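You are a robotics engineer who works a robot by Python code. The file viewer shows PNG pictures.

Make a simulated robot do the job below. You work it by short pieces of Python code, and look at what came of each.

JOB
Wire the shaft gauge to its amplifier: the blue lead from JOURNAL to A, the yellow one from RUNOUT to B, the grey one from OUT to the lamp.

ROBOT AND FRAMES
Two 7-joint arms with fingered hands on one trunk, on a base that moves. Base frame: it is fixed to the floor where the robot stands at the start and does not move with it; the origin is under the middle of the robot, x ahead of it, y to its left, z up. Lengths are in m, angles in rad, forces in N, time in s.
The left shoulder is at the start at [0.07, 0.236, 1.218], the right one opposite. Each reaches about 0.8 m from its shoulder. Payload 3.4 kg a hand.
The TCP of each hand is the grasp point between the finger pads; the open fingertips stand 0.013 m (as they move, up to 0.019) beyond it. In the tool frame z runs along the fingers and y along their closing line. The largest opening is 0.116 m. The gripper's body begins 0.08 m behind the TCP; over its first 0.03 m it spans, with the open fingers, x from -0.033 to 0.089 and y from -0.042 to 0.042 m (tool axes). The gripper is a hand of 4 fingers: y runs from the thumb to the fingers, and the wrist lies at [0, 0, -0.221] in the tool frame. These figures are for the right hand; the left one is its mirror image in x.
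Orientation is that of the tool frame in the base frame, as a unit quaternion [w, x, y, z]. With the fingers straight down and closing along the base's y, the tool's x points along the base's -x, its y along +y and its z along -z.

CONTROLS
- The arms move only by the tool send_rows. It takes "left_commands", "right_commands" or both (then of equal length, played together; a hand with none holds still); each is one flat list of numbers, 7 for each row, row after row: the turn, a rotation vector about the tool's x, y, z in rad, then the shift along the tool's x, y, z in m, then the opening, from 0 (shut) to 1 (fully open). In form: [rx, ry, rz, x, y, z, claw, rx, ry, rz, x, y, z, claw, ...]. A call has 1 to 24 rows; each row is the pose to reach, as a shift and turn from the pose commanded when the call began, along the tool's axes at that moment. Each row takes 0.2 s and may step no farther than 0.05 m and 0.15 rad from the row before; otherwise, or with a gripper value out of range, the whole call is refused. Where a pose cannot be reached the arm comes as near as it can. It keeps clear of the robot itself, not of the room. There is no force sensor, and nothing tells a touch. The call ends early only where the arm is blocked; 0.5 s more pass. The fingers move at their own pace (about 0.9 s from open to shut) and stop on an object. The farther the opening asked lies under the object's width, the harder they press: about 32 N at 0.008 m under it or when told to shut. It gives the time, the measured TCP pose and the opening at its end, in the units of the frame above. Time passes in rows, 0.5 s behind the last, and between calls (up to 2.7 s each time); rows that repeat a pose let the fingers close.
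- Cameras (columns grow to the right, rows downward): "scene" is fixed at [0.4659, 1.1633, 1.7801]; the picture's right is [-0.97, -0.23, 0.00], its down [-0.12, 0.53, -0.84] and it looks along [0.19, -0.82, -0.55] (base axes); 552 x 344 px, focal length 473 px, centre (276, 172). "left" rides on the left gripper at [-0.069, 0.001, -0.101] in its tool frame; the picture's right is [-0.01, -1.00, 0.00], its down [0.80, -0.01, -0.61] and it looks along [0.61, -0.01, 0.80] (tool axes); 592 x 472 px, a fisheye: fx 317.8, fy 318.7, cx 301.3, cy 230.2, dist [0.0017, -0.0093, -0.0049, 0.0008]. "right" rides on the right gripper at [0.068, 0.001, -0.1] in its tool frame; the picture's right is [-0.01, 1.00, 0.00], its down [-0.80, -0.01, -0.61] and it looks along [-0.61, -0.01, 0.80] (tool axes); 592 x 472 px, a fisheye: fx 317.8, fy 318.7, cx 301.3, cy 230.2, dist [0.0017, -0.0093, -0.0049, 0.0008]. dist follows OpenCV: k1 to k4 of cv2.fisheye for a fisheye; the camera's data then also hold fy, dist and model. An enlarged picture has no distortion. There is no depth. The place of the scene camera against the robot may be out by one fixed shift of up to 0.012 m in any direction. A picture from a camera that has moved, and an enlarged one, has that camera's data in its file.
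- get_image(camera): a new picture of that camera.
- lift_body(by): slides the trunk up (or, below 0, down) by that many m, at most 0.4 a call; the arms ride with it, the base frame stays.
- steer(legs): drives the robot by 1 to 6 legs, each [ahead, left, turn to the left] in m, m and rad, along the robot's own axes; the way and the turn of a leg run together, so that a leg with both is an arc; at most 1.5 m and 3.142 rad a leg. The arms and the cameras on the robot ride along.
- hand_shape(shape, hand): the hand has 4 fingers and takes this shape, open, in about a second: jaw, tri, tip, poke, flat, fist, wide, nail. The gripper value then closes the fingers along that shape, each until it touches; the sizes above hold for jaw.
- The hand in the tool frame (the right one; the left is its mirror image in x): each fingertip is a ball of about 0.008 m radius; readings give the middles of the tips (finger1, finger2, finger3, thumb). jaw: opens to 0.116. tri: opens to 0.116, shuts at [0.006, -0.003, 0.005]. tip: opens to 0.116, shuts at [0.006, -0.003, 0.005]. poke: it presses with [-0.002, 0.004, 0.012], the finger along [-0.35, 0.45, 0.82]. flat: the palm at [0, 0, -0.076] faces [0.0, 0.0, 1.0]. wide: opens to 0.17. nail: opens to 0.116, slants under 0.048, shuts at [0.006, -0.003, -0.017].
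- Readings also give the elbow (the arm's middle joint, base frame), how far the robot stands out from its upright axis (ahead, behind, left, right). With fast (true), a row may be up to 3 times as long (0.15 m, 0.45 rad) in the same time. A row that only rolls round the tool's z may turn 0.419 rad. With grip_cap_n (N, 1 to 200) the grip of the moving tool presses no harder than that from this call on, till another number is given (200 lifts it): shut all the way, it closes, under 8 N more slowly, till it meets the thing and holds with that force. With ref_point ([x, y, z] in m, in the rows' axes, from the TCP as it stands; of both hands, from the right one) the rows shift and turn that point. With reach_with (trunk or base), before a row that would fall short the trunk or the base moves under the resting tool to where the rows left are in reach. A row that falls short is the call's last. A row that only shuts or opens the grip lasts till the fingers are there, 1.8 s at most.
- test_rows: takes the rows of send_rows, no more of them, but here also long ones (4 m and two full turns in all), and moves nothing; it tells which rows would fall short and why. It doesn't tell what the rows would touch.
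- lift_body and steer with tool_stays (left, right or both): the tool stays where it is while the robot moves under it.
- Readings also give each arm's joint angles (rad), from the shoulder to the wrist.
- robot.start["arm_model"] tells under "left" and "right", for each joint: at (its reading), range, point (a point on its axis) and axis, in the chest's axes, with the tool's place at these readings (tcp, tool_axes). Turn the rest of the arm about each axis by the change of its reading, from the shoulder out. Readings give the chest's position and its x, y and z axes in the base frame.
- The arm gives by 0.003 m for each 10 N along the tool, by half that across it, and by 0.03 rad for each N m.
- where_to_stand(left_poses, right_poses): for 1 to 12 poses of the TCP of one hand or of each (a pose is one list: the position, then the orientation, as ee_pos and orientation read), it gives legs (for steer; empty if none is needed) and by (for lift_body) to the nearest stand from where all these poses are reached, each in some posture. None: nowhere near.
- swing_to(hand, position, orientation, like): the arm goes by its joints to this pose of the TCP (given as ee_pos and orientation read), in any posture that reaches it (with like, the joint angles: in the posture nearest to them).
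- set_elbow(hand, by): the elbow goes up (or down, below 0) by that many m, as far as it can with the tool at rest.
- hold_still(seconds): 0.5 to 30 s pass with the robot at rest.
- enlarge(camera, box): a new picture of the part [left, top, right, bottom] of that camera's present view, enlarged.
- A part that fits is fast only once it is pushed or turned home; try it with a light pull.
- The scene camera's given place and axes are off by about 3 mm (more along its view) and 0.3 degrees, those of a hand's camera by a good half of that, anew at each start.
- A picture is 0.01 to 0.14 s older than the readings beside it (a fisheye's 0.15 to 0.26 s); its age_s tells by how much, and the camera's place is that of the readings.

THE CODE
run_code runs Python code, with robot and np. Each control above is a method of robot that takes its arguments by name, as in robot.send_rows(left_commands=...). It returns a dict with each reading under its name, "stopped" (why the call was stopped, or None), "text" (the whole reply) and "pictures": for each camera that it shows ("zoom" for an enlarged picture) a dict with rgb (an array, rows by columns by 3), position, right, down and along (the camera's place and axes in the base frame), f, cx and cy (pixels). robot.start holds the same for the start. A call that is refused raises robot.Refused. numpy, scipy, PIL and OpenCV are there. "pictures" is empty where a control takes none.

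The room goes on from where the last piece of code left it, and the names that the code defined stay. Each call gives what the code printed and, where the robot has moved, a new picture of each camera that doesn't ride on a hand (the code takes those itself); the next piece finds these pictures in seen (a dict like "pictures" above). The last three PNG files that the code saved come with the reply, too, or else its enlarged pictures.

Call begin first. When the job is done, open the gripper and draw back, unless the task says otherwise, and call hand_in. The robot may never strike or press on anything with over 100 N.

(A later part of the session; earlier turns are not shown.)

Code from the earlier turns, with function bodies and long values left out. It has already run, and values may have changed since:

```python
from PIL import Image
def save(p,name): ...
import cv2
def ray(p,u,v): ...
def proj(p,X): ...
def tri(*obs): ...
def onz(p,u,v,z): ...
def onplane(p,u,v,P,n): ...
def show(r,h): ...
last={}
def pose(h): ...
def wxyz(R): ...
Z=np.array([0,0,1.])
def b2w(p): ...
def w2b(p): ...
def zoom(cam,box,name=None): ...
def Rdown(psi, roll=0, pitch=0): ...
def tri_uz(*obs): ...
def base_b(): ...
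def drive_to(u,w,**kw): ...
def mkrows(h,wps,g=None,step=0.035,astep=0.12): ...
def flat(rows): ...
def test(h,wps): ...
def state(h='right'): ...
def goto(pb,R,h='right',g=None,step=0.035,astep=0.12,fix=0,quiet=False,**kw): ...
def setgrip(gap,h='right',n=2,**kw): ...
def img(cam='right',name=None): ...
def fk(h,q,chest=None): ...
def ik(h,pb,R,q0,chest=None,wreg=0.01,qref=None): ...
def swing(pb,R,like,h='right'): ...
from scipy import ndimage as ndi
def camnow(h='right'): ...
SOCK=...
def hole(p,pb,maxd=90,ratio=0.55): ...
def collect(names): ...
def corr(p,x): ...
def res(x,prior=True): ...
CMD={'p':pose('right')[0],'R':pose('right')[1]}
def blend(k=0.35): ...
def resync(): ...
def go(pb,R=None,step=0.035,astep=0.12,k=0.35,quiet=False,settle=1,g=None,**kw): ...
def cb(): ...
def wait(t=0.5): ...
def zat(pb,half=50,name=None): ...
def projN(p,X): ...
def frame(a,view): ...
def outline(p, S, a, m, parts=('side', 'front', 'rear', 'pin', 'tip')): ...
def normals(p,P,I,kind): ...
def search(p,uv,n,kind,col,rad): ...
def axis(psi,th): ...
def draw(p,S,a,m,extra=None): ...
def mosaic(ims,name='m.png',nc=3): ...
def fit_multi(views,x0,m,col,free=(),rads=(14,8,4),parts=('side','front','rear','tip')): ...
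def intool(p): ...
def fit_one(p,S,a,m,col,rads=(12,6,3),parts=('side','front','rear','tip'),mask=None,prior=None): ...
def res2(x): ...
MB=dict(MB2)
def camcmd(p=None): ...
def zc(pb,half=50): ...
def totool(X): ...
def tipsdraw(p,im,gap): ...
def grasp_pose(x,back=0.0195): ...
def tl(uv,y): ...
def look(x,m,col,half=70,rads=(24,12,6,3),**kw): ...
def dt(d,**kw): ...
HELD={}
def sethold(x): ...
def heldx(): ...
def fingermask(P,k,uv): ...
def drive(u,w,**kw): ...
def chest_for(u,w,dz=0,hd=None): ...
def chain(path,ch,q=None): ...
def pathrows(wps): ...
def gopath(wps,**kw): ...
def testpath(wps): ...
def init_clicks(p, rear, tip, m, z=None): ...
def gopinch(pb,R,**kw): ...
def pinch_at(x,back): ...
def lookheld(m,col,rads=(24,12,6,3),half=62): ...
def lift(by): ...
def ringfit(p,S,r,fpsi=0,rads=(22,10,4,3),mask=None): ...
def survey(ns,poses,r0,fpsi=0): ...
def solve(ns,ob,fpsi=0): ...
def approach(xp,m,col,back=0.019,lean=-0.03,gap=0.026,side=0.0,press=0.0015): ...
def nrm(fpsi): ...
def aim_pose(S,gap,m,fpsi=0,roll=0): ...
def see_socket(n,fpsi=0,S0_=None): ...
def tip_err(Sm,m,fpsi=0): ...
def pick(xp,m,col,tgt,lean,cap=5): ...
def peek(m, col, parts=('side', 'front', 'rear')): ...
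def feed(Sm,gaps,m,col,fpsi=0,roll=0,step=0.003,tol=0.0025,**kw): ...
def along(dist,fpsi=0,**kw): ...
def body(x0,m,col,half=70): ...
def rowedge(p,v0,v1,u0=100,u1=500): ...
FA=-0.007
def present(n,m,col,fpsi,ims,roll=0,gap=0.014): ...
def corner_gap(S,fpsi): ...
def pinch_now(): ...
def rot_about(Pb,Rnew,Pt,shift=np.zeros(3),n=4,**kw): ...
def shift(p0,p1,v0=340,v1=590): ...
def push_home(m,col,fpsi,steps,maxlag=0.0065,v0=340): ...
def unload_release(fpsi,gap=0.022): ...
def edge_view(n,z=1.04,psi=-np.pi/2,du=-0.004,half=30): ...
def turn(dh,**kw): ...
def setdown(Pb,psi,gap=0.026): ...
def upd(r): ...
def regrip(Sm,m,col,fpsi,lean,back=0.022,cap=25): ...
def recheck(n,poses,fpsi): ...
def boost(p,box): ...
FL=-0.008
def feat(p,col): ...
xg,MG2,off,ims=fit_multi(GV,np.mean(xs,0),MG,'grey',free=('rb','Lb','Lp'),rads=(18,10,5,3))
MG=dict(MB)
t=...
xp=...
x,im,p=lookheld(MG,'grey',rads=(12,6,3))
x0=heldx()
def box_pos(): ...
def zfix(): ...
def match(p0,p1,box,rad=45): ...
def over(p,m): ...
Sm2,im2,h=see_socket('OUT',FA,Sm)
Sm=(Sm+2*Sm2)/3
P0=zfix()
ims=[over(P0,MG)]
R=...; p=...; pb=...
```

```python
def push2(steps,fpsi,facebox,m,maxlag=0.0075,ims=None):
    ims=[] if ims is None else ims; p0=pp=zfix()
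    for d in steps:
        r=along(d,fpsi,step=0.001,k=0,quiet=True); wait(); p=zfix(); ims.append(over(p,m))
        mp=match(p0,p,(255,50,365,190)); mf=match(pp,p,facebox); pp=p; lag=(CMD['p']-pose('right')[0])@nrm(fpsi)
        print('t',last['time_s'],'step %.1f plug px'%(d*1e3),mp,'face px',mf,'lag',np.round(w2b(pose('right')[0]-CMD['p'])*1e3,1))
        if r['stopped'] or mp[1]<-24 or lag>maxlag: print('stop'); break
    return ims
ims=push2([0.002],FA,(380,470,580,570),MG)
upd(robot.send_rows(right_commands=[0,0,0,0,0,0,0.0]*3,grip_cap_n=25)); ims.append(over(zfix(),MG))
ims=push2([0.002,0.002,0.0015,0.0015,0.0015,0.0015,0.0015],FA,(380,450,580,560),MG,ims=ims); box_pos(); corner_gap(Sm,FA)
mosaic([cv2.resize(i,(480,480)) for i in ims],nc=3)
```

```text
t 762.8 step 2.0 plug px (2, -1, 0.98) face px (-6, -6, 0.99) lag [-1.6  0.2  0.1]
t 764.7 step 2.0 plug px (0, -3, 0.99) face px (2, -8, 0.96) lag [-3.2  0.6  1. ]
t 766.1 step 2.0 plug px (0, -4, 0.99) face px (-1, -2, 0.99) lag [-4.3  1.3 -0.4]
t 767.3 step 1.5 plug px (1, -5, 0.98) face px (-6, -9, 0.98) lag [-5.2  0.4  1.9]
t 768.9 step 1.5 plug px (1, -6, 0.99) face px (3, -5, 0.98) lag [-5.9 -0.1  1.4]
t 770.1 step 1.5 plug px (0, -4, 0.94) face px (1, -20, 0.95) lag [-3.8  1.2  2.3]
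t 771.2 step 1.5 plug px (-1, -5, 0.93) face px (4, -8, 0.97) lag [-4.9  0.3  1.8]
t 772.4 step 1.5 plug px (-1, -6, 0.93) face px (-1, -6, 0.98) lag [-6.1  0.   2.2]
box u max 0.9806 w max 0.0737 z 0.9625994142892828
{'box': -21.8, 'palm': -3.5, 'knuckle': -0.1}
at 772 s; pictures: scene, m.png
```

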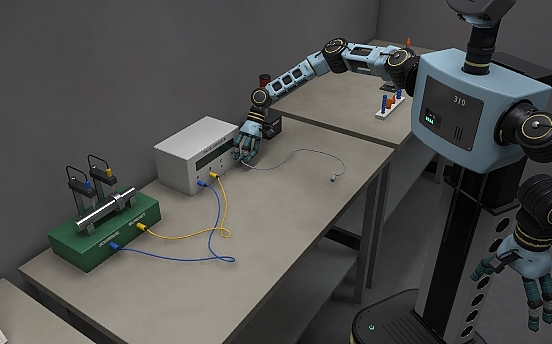

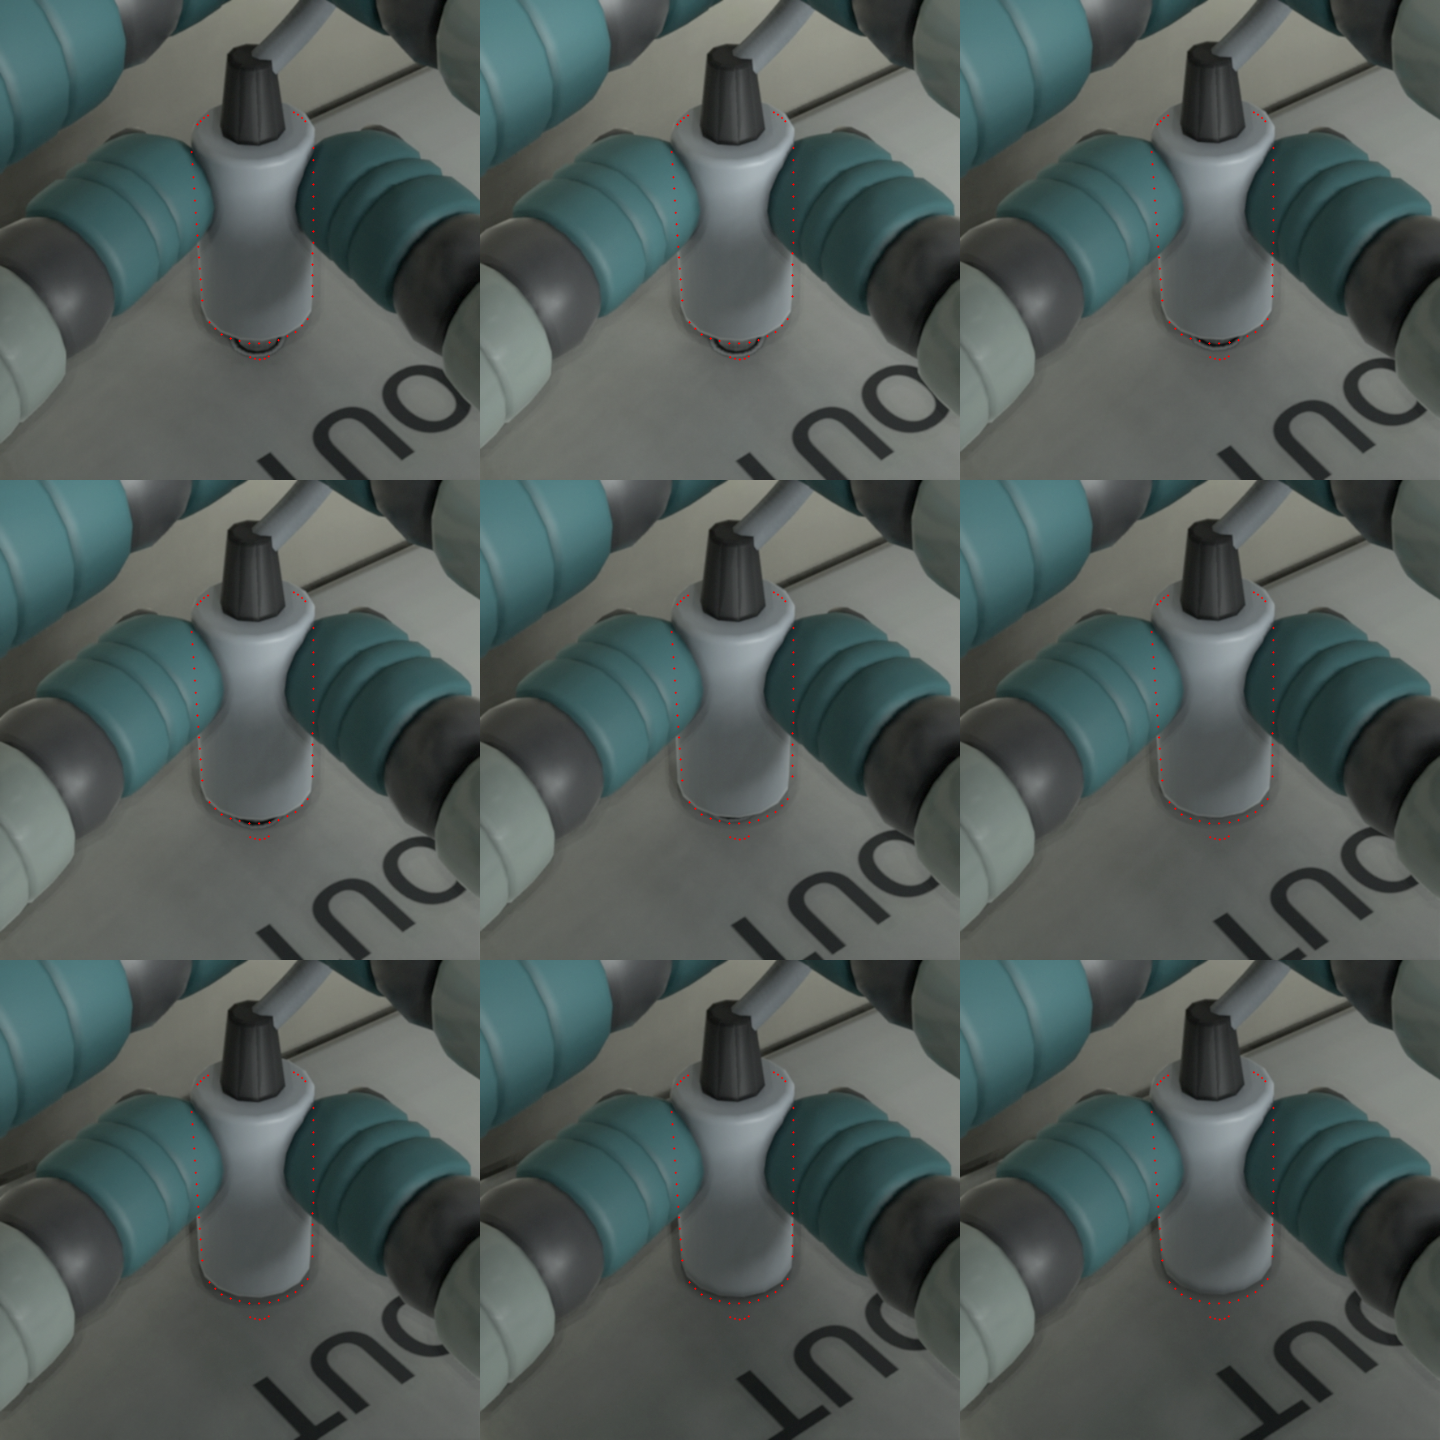

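```python
unload_release(FA); wait(1.0); print(last['right_fingertips']); im0=zfix()['rgb']
up_=w2b(CMD['R'].apply([0,0,-1.]))
go(cb()+up_*0.03+[-0.005,0,0],step=0.008); go(cb()+[-0.04,0,0.04],step=0.02)
go([0.85,0.12,1.05],Rdown(-0.5),g=0.9,grip_cap_n=200); go([0.90,0.15,1.05],Rdown(-1.57))
t=testpath([([0.956,0.16,1.04],Rdown(-1.57),2)]); print(t[:80])
ev=edge_view('OUT')
mosaic([im0,255*(ev['rgb']/255.)**0.8,zoom('scene',[222,150,252,172])['rgb']])
```

```text
open 0.0228 [[0.0188, 0.0195, 0.004], [-0.0193, 0.0201, 0.0052], [-0.0188, -0.0205, 0.0039], [0.0192, -0.0185, 0.005]]
[[0.0188, 0.0195, 0.004], [-0.0192, 0.019, 0.0052], [-0.0186, -0.018, 0.005], [0.0192, -0.0185, 0.005]]
at [0.9155 0.1049 0.9202] err mm [0.1 1.2 0.5] rot [-0.001 -0.002 -0.002] open 0.0222
at [0.876  0.1036 0.9604] err mm [ 0.6 -0.5  0.5] rot [-0.    -0.002 -0.006] open 0.0222
at [0.848  0.1191 1.0488] err mm [-2.  -0.9 -1.2] rot [-0.002 -0.004  0.002] open 0.1048
at [0.9002 0.1509 1.0499] err mm [ 0.2  0.9 -0.1] rot [-0.     0.003  0.001] open 0.1048
every row is in reach
right fingertips at the last pose, as now bent (base frame
at 785 s; pictures: scene, m.png
```

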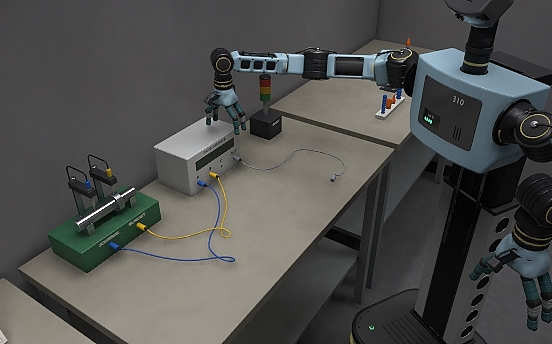

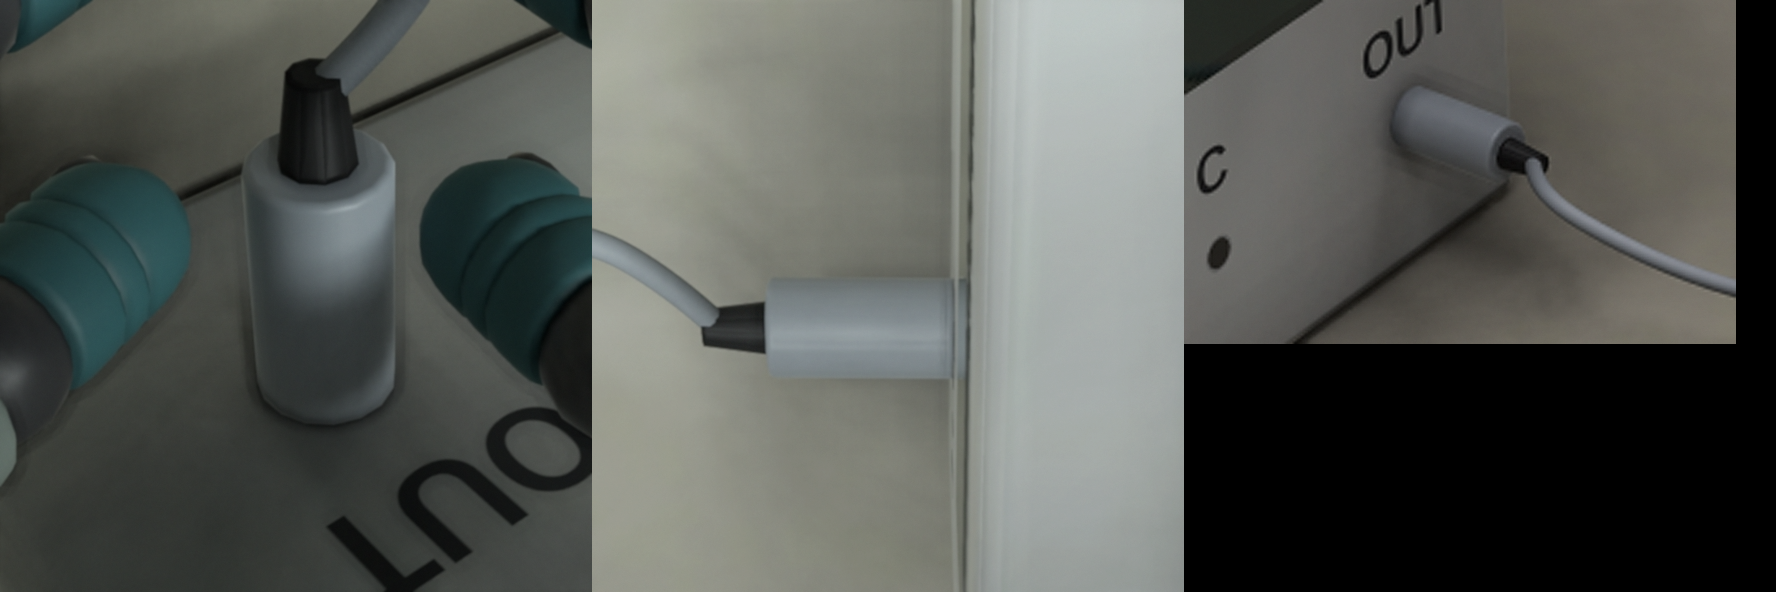

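```python
def standout(n,m,col,fpsi):
    p=zc(SOCK[n]-[0.014,0,0],half=50); F=ndi.gaussian_filter(p['rgb'].astype(float),(1,1,0))
    a=nrm(fpsi); l=np.cross(Z,a); ss=np.arange(0.024,0.034,0.00005); out=[]
    for side in(-0.0058,0.0058):
        uv=projN(p,b2w(SOCK[n])[None]-ss[:,None]*a+l*side); pr=np.stack([ndi.map_coordinates(F[...,c],[uv[:,1]-.5,uv[:,0]-.5],order=1) for c in range(3)],1)
        g=np.abs(np.gradient(pr[:,2]-pr[:,0])); out.append(ss[np.argmax(ndi.gaussian_filter1d(g,3))])
    print(n,'rear face mm',np.round(np.array(out)*1e3,2)); return p
go([0.93,0.24,1.06],Rdown(-1.57)); wait()
ps=[standout('OUT',MG,'grey',FA),standout('B',MB,'yellow',FA),standout('A',MB,'blue',FA)]
mosaic([255*(p['rgb']/255.)**0.8 for p in ps])
```

```text
at [0.929  0.2419 1.0597] err mm [-1.   1.9 -0.3] rot [ 0.003 -0.002 -0.002] open 0.1048
OUT rear face mm [30.45 30.3 ]
B rear face mm [30.6 30.1]
A rear face mm [30.3  32.25]
at 786 s; pictures: scene, m.png
```

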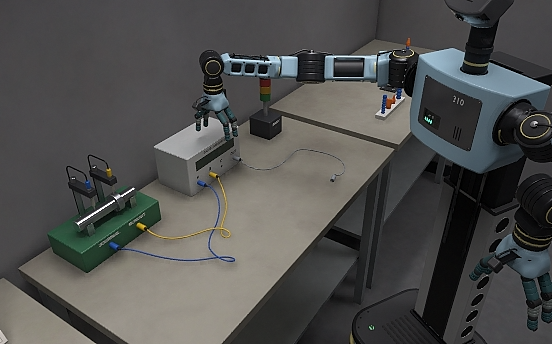

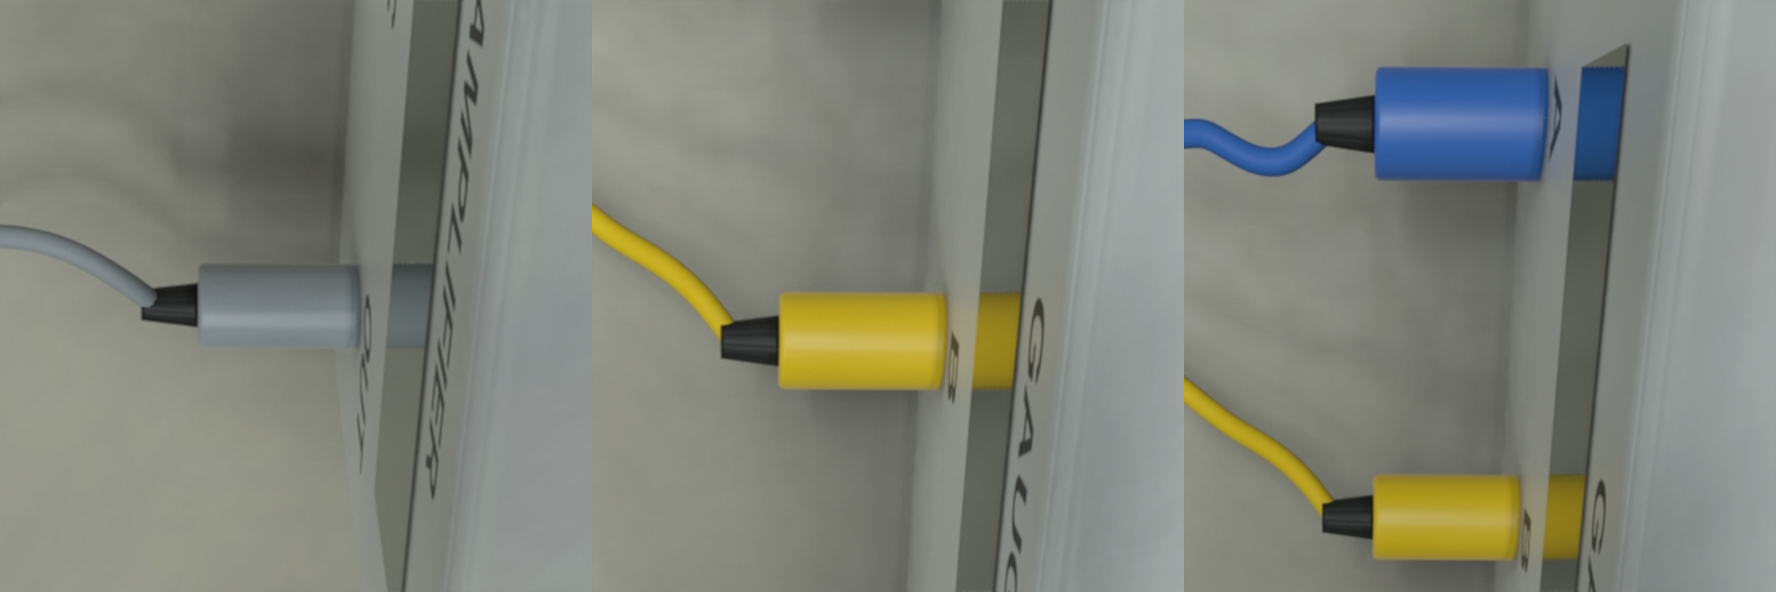

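```python
go([0.80,0.10,1.05],Rdown(0.0),g=1.0); 
drive(0.19,-0.12); state()
go([0.68,-0.03,0.99],Rdown(1.5)); wait()
pf=camcmd(img()); v=zc([0.615,0.0,0.8587],half=90); mosaic([pf['rgb'],v['rgb'],zoom('scene',[230,125,370,212])['rgb']]); state()
```

```text
at [0.8008 0.0996 1.0507] err mm [ 0.8 -0.4  0.7] rot [-0.004 -0.003  0.001] open 0.1159
base [ 0.188  -0.1184  1.054 ] cmd-meas mm [-3.3842  1.8763  0.745 ]
right b [0.7734 0.0088 1.0495] open 0.1159 q [1.037, 1.569, -0.998, 1.878, 1.578, -1.611, -0.206] elb [ 0.6819 -0.283   1.2564]
at [ 0.6806 -0.0308  0.9904] err mm [ 0.6 -0.8  0.4] rot [-0.002 -0.003 -0.001] open 0.1159
right b [ 0.6807 -0.031   0.9906] open 0.1159 q [0.881, 1.796, -1.117, 2.29, 1.529, -1.312, -1.48] elb [ 0.6557 -0.3257  1.2912]
at 796 s; pictures: scene, m.png
```

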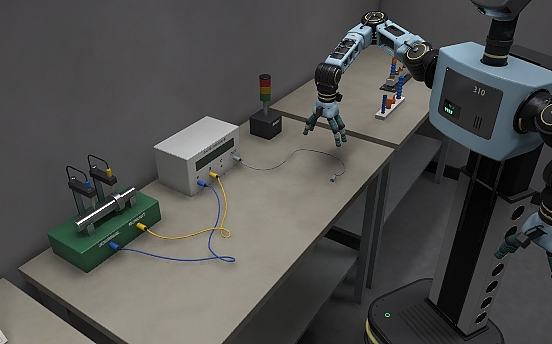

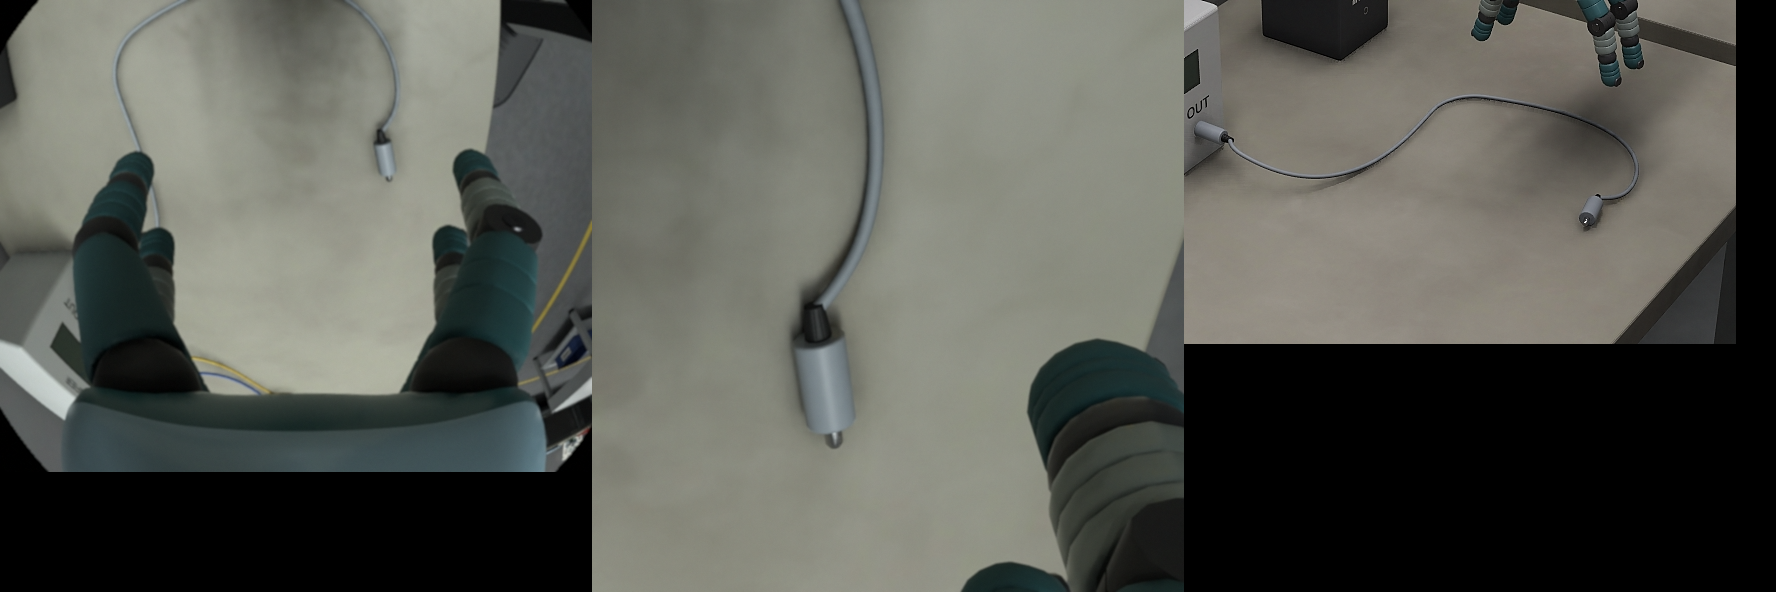

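```python
x0=init_clicks(v,(815-592,306),(835-592,437),MG,z=0.8587); xp,im,e=fit_one(v,b2w(x0[:3]),axis(x0[3],0),MG,'grey',rads=(12,8,4,3),prior=np.array([.01,.01,.002,.3,.005])); print(xp,e)
G=grasp_pose(xp)
t=testpath([([G[0],G[1],0.89],Rdown(xp[3],0,-0.08),3),([G[0],G[1],0.865],Rdown(xp[3],0,-0.08),1),([0.65,-0.01,0.90],Rdown(1.3,0,-0.08),2),([0.74,-0.03,0.91],Rdown(0.2,0,-0.08),4),([0.82,-0.14,0.90],Rdown(-0.2,0.3,-0.08),4),([0.88,-0.15,0.897],Rdown(0,0.45,-0.1),3),([0.93,-0.15,0.897],Rdown(0,0.45,-0.12),2)]); print(t[:200])
if t.startswith('every'):
    go([G[0],G[1],0.93],Rdown(xp[3]))
    xp,ims,tgt=approach(xp,MG,'grey',gap=0.020,back=0.021,lean=-0.08)
    ims=pick(xp,MG,'grey',tgt,-0.08,cap=6)[1:]
    if HELD['e']<0.75 and abs(HELD['P'][2]-0.005)<0.002:
        r=gopath([([0.65,-0.01,0.90],Rdown(1.3,0,-0.08),5),([0.74,-0.03,0.905],Rdown(0.2,0,-0.08),10),([0.81,-0.13,0.90],Rdown(-0.1,0.3,-0.08),8)])
        if not r['stopped']:
            pb,R=aim_pose(SOCK['L'],0.075,MG,FL,0.45); go(pb,R,step=0.012,astep=0.08); wait()
            x,im,p=lookheld(MG,'grey',rads=(16,8,3)); ims.append(im)
            pb,R=aim_pose(SOCK['L'],0.014,MG,FL,0.45); go(pb,R,step=0.012,astep=0.08); wait()
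            ims.append(over(zfix(),MG)); Sm,im2,h=see_socket('L',FL); tip_err(Sm,MG,FL); ims.append(im2); box_pos()
    mosaic(ims+[img()['rgb']])
```

```text
[0.6141 0.0247 0.8583 1.7884 0.0015] 0.47379360500670004
every row is in reach
right fingertips at the last pose, as now bent (base frame): [[0.823, -0.4, 0.923], [0.859, -0.411, 0.919], [0.818, -0.522, 0.861], [0.782, -0.511, 0.865]]
at [ 0.6222 -0.0139  0.9302] err mm [-0.3 -1.   0.2] rot [-0.001  0.003 -0.001] open 0.1159
open 0.0182 [[0.0188, 0.0183, 0.0042], [-0.0188, 0.0184, 0.0043], [-0.0194, -0.0179, 0.0047], [0.0183, -0.0162, 0.0054]]
plug [0.614  0.0249 0.8566 1.7893 0.0114] res 0.45 | tool mm [-42.1  -0.5  24.8] axis [-0.996  0.001 -0.091]
plug [0.6136 0.0246 0.8577 1.7924 0.01  ] res 0.59 | tool mm [-39.9   0.5   9.3] axis [-0.996  0.004 -0.09 ]
plug [ 0.6122  0.024   0.8555  1.7946 -0.0056] res 0.54 | tool mm [-39.7   1.4   4.3] axis [-0.997  0.002 -0.074]
open 0.0015 [[0.0187, 0.0101, 0.0051], [-0.0197, 0.0116, 0.0045], [-0.0194, -0.0144, 0.003], [0.0194, -0.0015, 0.0027]]
plug [ 0.6129  0.0242  0.8567  1.9188 -0.0041] res 0.56 | tool mm [-39.7   0.7   3.1] axis [-0.989  0.126 -0.075]
t 807.1 plug [ 0.6123  0.0252  0.8713  1.898  -0.0004] res 0.55 | back 21.9 y -2.0 z 6.2 mm, yaw 0.104 pitch 0.079
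right b [ 0.8126 -0.1295  0.8984] open 0.0008 q [0.777, 1.92, -1.506, 1.724, 2.154, -0.703, -0.962] elb [ 0.6375 -0.3457  1.3068]
at [ 0.8343 -0.147   0.9   ] err mm [ 0.8 -0.1  0.2] rot [ 0.002  0.002 -0.   ] open 0.0008
t 814.1 plug [ 0.8734 -0.1482  0.8902 -0.0828 -0.0004] res 0.42 | back 21.6 y -1.7 z 7.5 mm, yaw 0.037 pitch 0.112
at [ 0.8956 -0.1513  0.9022] err mm [ 0.7 -1.6  1.4] rot [-0.003  0.    -0.002] open 0.0008
socket L [ 0.9562 -0.1487  0.8901] vs map mm [-1.3 -0.6 -1.1] depth map 164.9 size 164.1 n 48 rms 0.59
tip: gap 12.5 side 0.0 up 1.6 mm; yaw -0.001 pitch -0.000
box u max 0.9608 w max -0.1819 z 0.9735148729686728
at 817 s; pictures: scene, m.png
```

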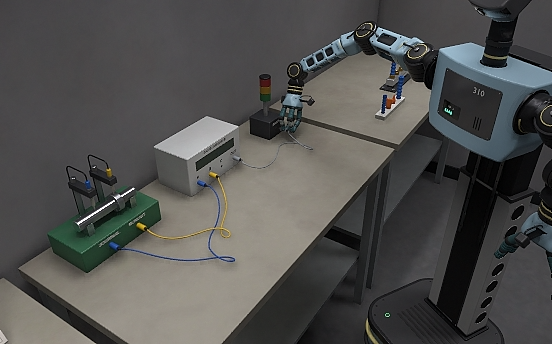

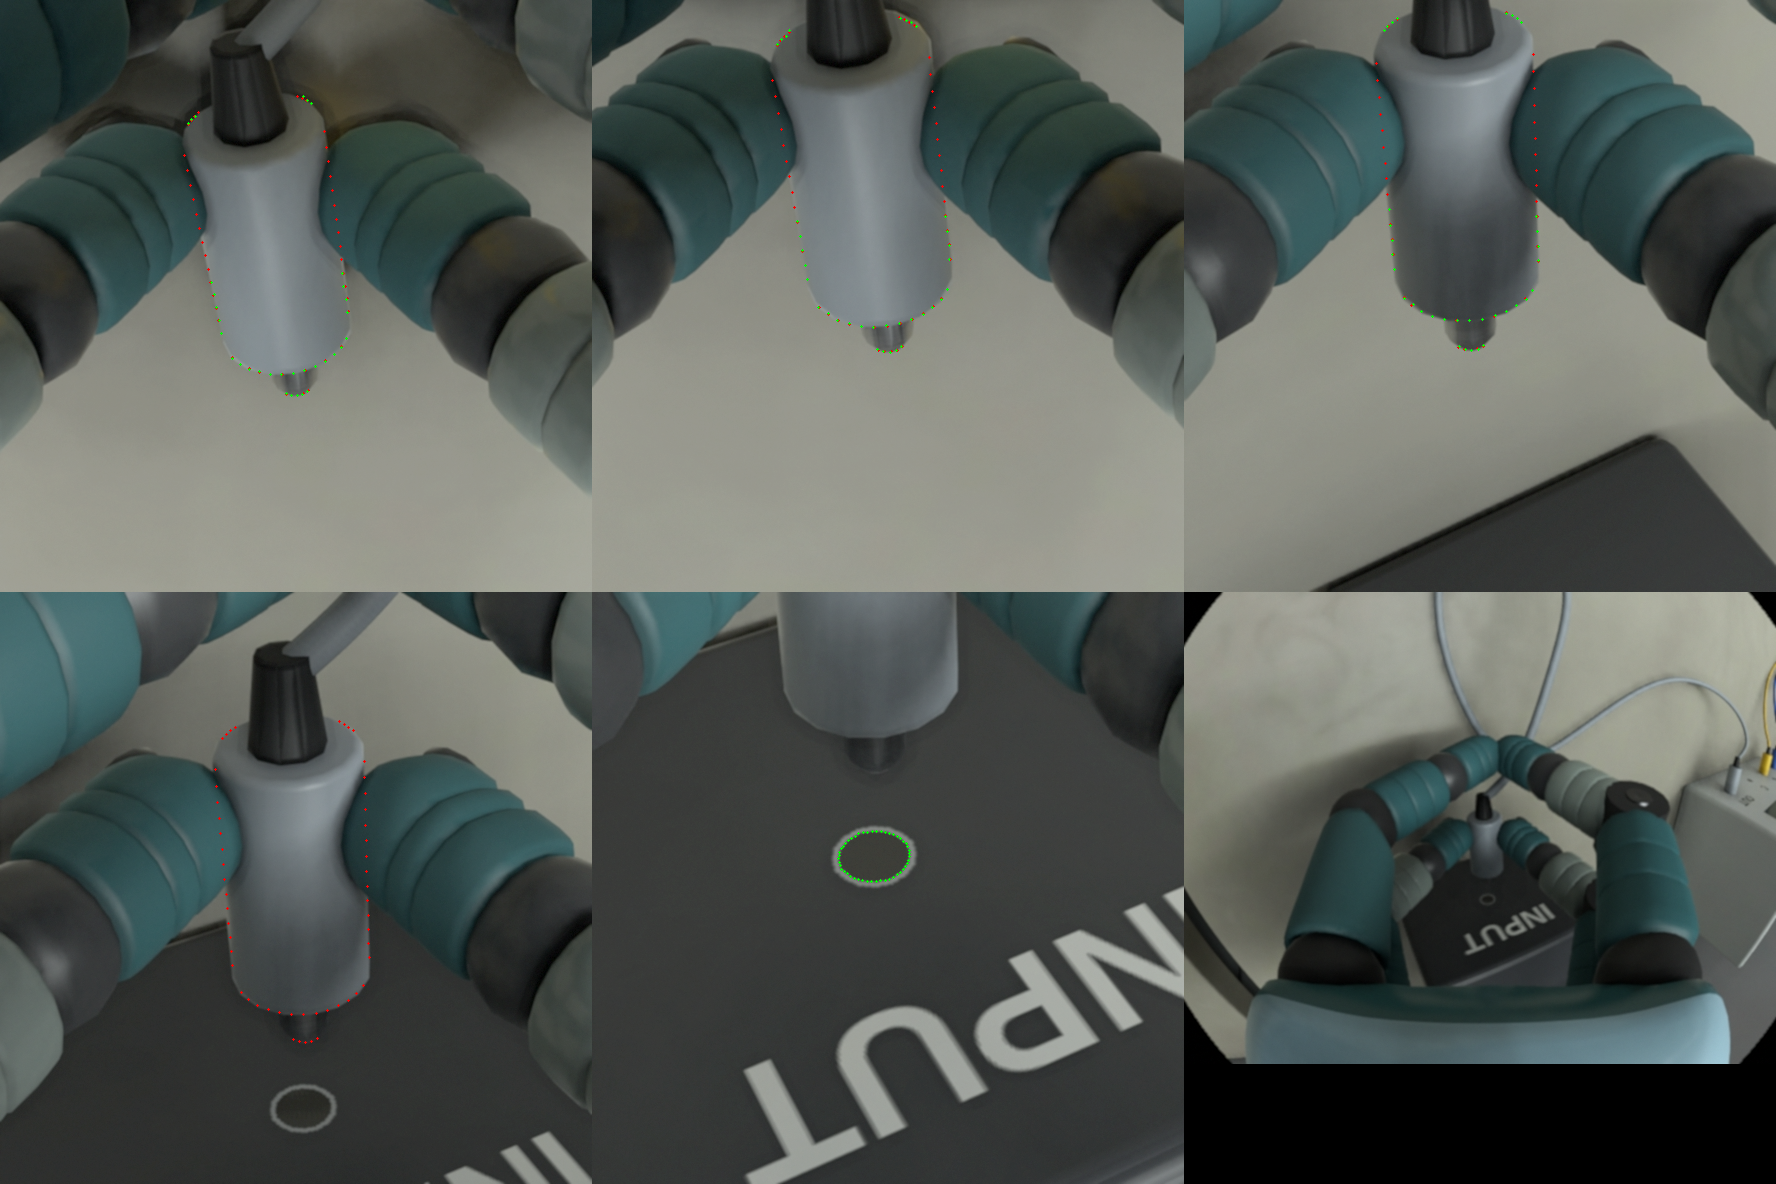

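```python
pb,R=aim_pose(Sm,0.011,MG,FL,0.45); go(pb,R,step=0.003,k=0); wait()
Sm2,im2,h=see_socket('L',FL,Sm); print(Sm2, tip_err(Sm2,MG,FL)); 
print(HELD)
```

```text
at [ 0.8953 -0.1518  0.9004] err mm [-1.4 -1.5  0.7] rot [-0.003  0.    -0.002] open 0.0008
socket L [ 0.9569 -0.148   0.8906] vs map mm [-0.6  0.1 -0.6] depth map 162.8 size 162.7 n 48 rms 0.63
tip: gap 11.7 side -0.7 up -0.5 mm; yaw 0.000 pitch -0.000
[ 0.9569 -0.148   0.8906] None
{'S': array([-0.0405, -0.0009,  0.0051]), 'a': array([-0.993 ,  0.037 , -0.1123]), 'P': array([-0.019 , -0.0017,  0.0075]), 'e': 0.42236165578953705, 'back': np.float64(0.02164526637159414)}
at 818 s; pictures: scene, 1210_zoom.png
```

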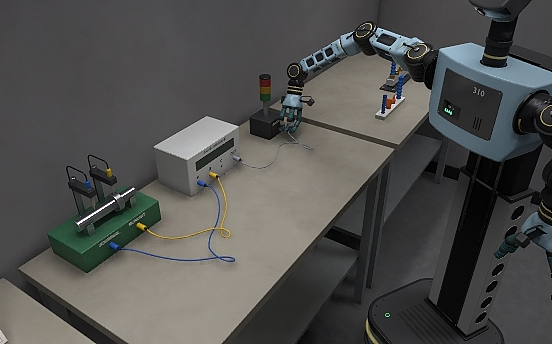

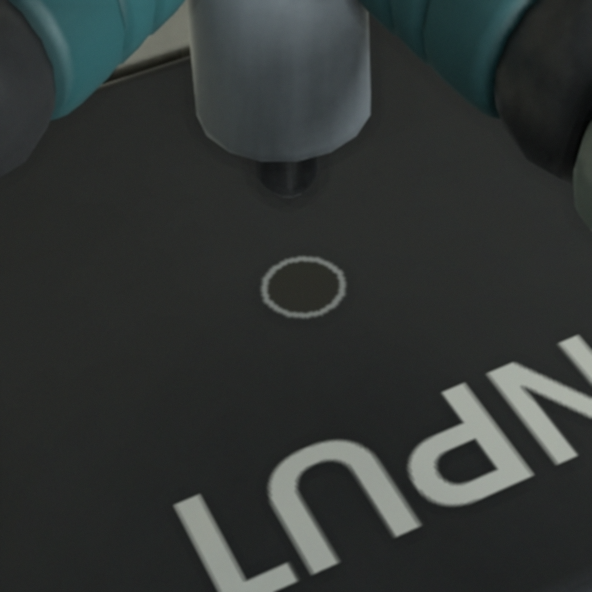

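```python
Sm=(Sm+2*Sm2)/3
P0=zfix(); ims=[over(P0,MG)]
for g in [0.004,0.0,-0.003]:
    pb,R=aim_pose(Sm,g,MG,FL,0.45); go(pb,R,step=0.002,k=0,quiet=True); wait(); p=zfix(); ims.append(over(p,MG))
    m=match(P0,p,(235,30,365,160)); print(g,m,np.round(w2b(pose('right')[0]-CMD['p'])*1e3,1)); tip_err(Sm,MG,FL)
    if m[1]<-8: print('slip'); break
mosaic(ims,2)
```

```text
0.004 (0, 0, 1.0) [-0.1 -0.1 -0.5]
tip: gap 4.0 side 0.0 up 0.0 mm; yaw 0.000 pitch 0.000
0.0 (0, 0, 0.99) [-0.7 -0.1  0.7]
tip: gap 0.0 side 0.0 up 0.0 mm; yaw 0.000 pitch 0.000
-0.003 (2, -2, 0.96) [-1.2  1.   2.3]
tip: gap -3.0 side 0.0 up 0.0 mm; yaw 0.000 pitch 0.000
Traceback (most recent call last):
  File "code105", line 7, in <module>
    mosaic(ims,2)
    ~~~~~~^^^^^^^
  File "code21", line 67, in mosaic
    Image.fromarray(np.vstack([np.hstack(ims[i:i+nc]) for i in range(0,len(ims),nc)]).astype(np.uint8)).save(name)
    ~~~~~~~~~~~~~~~~~~~~~~~~~~~~~~~~~~~~~~~~~~~~~~~~~~~~~~~~~~~~~~~~~~~~~~~~~~~~~~~~~~~~~~~~~~~~~~~~~~~~~~~~^^^^^^
ValueError: unknown file extension:
at 823 s; pictures: scene, 1215_zoom.png, 1218_zoom.png, 1221_zoom.png
```

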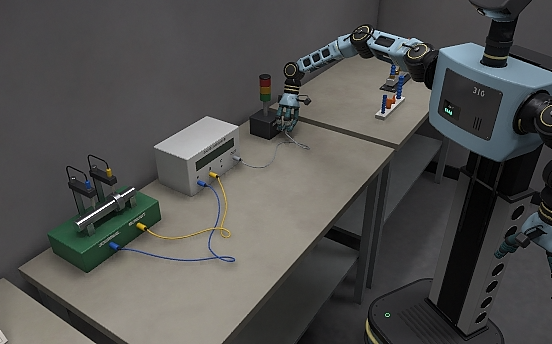

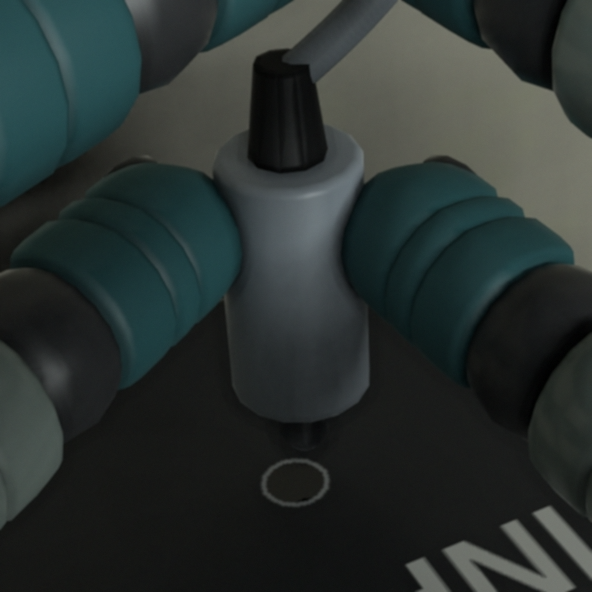

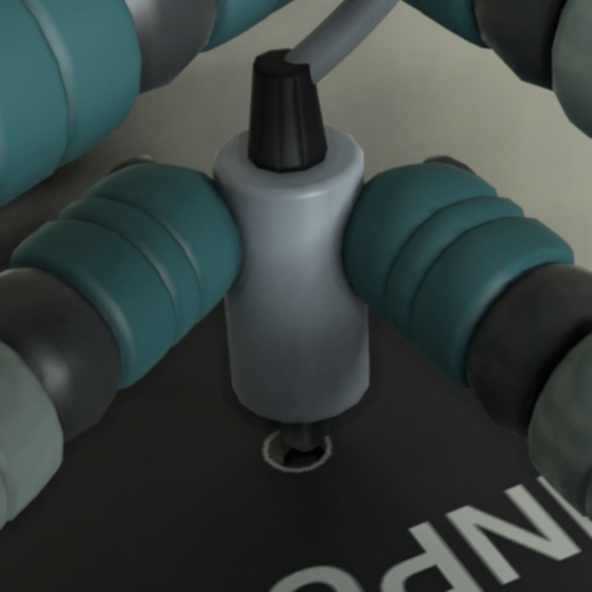

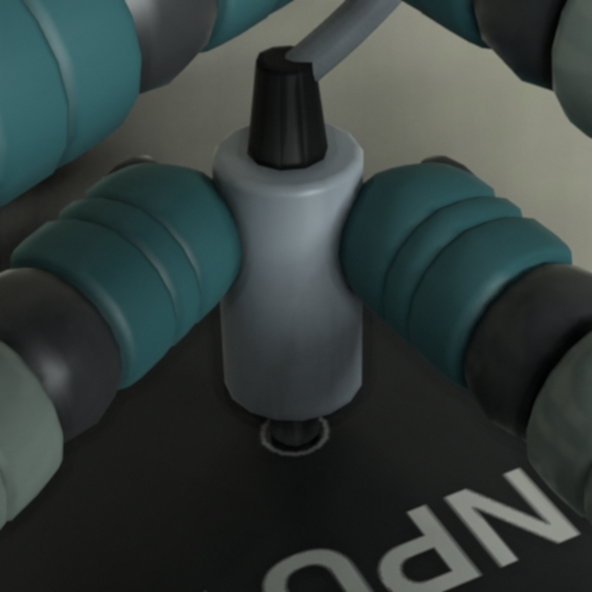

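```python
fb=(400,480,570,560)
ims=push2([0.002],FL,fb,MG)
upd(robot.send_rows(right_commands=[0,0,0,0,0,0,0.0]*3,grip_cap_n=25))
ims=push2([0.002,0.002,0.0015],FL,(400,470,570,550),MG,ims=ims)
mosaic(ims,nc=2)
```

```text
t 823.9 step 2.0 plug px (0, -2, 0.99) face px (1, -5, 0.99) lag [-2.5 -1.1 -0.4]
t 825.8 step 2.0 plug px (0, -1, 0.98) face px (0, -14, 0.92) lag [-3.5  0.9  0.7]
t 827.0 step 2.0 plug px (0, -2, 0.98) face px (-1, -10, 0.96) lag [-4.   0.4  0.3]
t 828.5 step 1.5 plug px (1, -2, 0.97) face px (-3, -11, 0.97) lag [-5.2 -0.5  2.4]
at 828 s; pictures: scene, m.png
```

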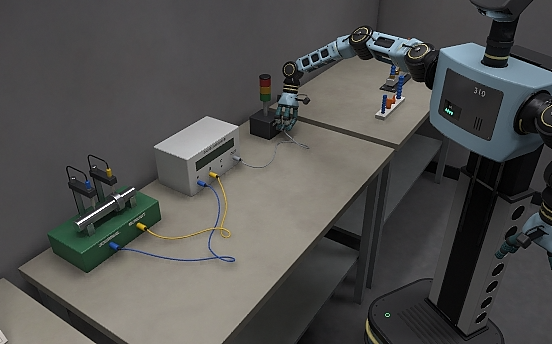

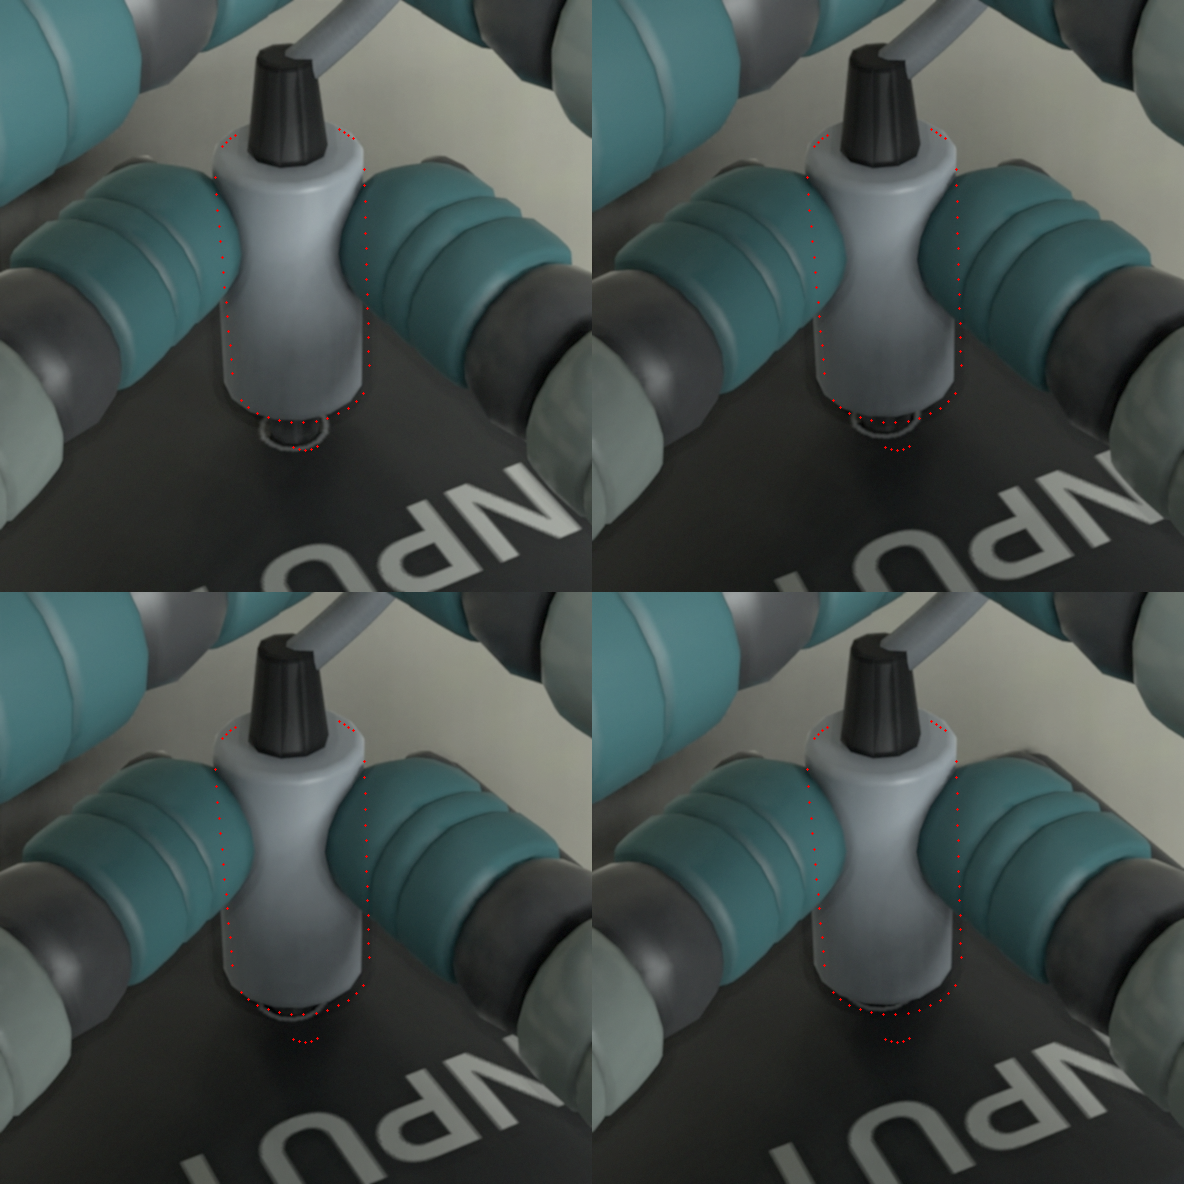

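```python
ims=push2([0.0015]*3,FL,(300,470,520,560),MG)
mosaic(ims+[ims[-1]]*(4-len(ims)),nc=2)
```

```text
t 830.1 step 1.5 plug px (1, -2, 0.99) face px (-4, -4, 0.99) lag [-4.6  0.1  1.7]
t 831.7 step 1.5 plug px (0, -1, 0.99) face px (5, -23, 0.98) lag [-3.5  0.3  1.4]
t 832.8 step 1.5 plug px (-1, -1, 0.99) face px (0, 0, 1.0) lag [-5.   0.2  1.4]
at 833 s; pictures: scene, m.png
```

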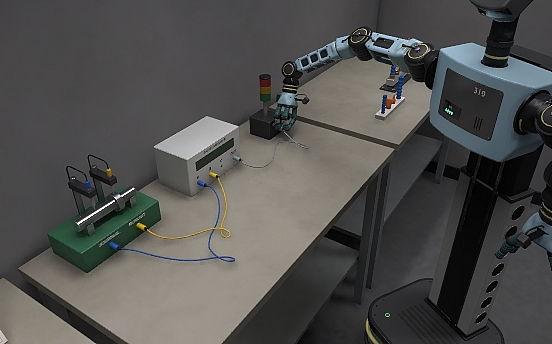

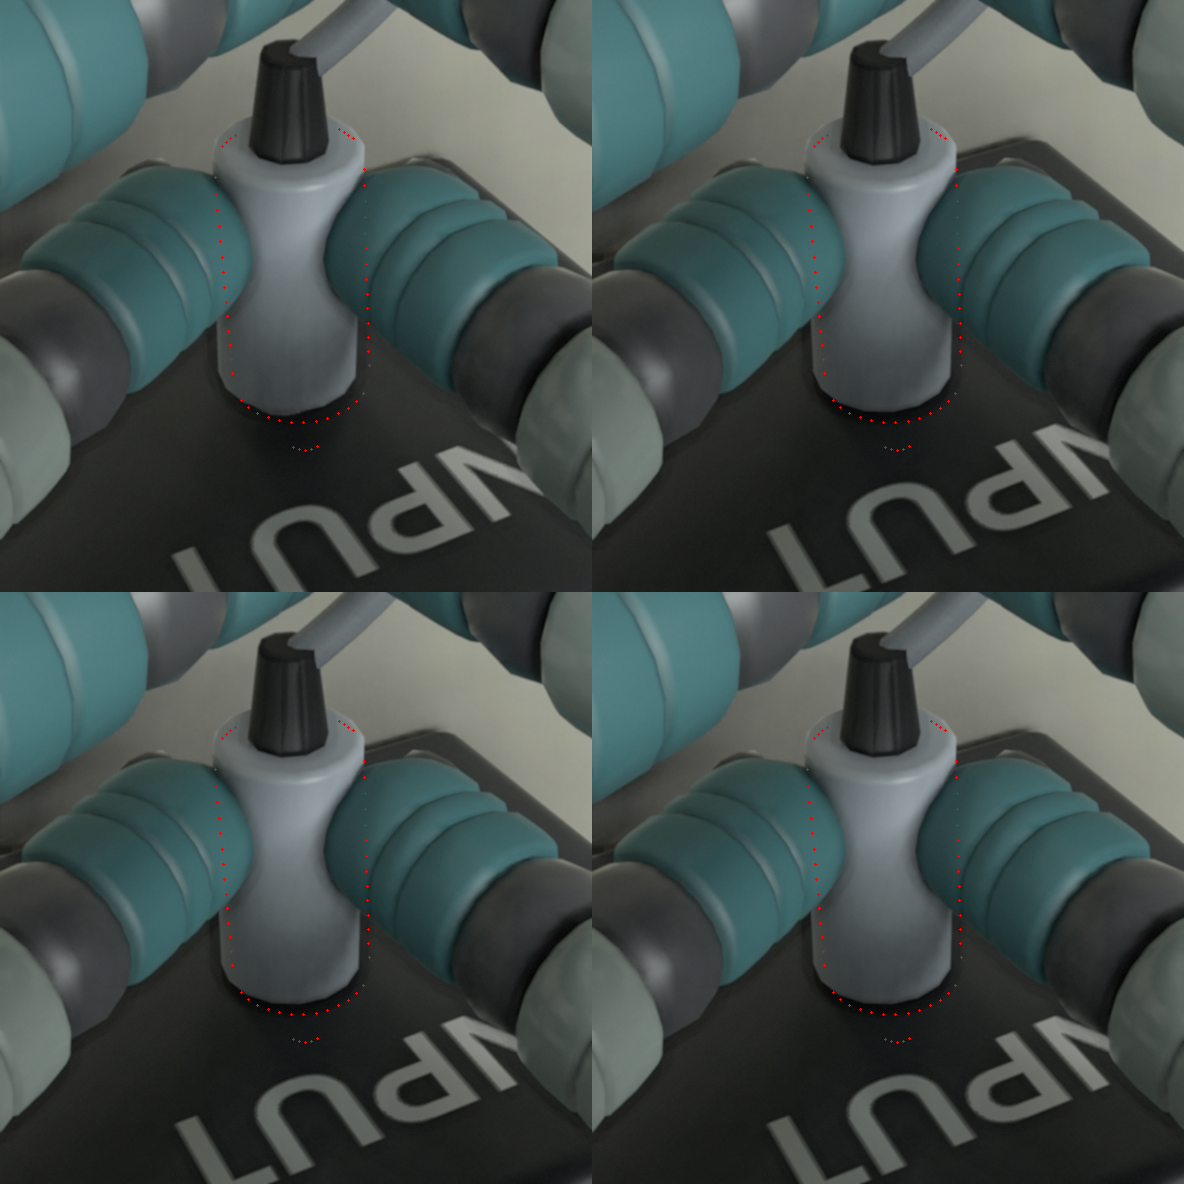

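```python
unload_release(FL); wait(1.0)
pA=zfix(); print(last['time_s']); state()
Image.fromarray(pA['rgb']).save('a.png')
```

```text
open 0.0213 [[0.0181, 0.0191, 0.005], [-0.0196, 0.0188, 0.0049], [-0.0185, -0.0195, 0.0048], [0.0185, -0.0185, 0.0051]]
836.5
right b [ 0.9159 -0.1511  0.9011] open 0.0212 q [0.976, 1.595, -1.663, 0.942, 2.564, -1.089, -1.541] elb [ 0.6737 -0.2932  1.2442]
at 837 s; pictures: scene, a.png
```

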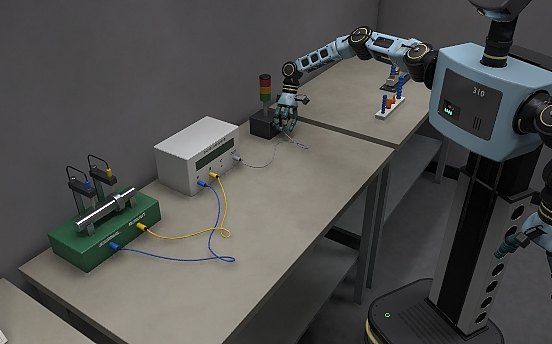

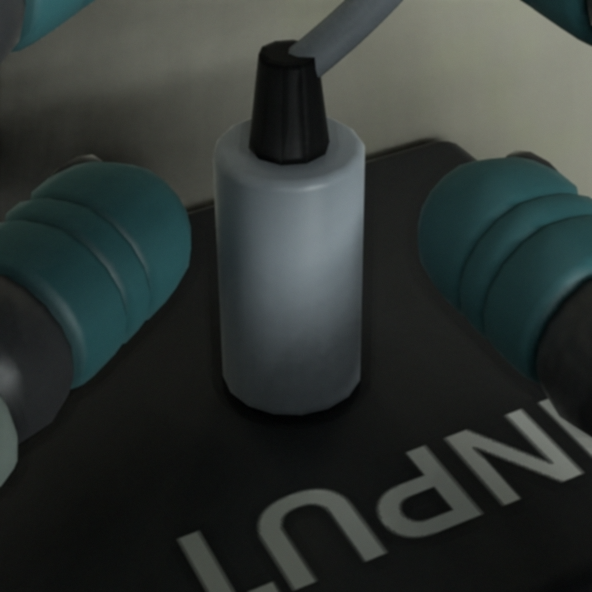

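```python
setgrip(0.006,n=3,grip_cap_n=2); wait(1.0); pB=zfix()
along(-0.003,FL,step=0.001,k=0,quiet=True); wait(); pC=zfix()
print('lag',np.round(w2b(pose('right')[0]-CMD['p'])*1e3,1))
setgrip(0.022,n=2,grip_cap_n=5); wait(1.0)
along(0.003,FL,step=0.001,k=0,quiet=True); wait(); pD=zfix()
for p in(pB,pC,pD): print('plug',match(pA,p,(235,30,345,180)),'face',match(pA,p,(250,470,480,570)))
mosaic([pA['rgb'],pB['rgb'],pC['rgb'],pD['rgb']],nc=2)
```

```text
open 0.0118 [[0.019, 0.0117, 0.0037], [-0.0194, 0.0132, 0.0049], [-0.0187, -0.0145, 0.0054], [0.0184, -0.0117, 0.0035]]
lag [-0.6 -1.6 -0.2]
open 0.0216 [[0.0195, 0.019, 0.0056], [-0.0191, 0.0192, 0.0042], [-0.0185, -0.0189, 0.0048], [0.0186, -0.0188, 0.0051]]
plug (3, -3, 0.99) face (2, -2, 0.99)
plug (3, 19, 0.96) face (8, 21, 0.98)
plug (-9, -7, 0.98) face (-3, -1, 1.0)
at 844 s; pictures: scene, m.png
```

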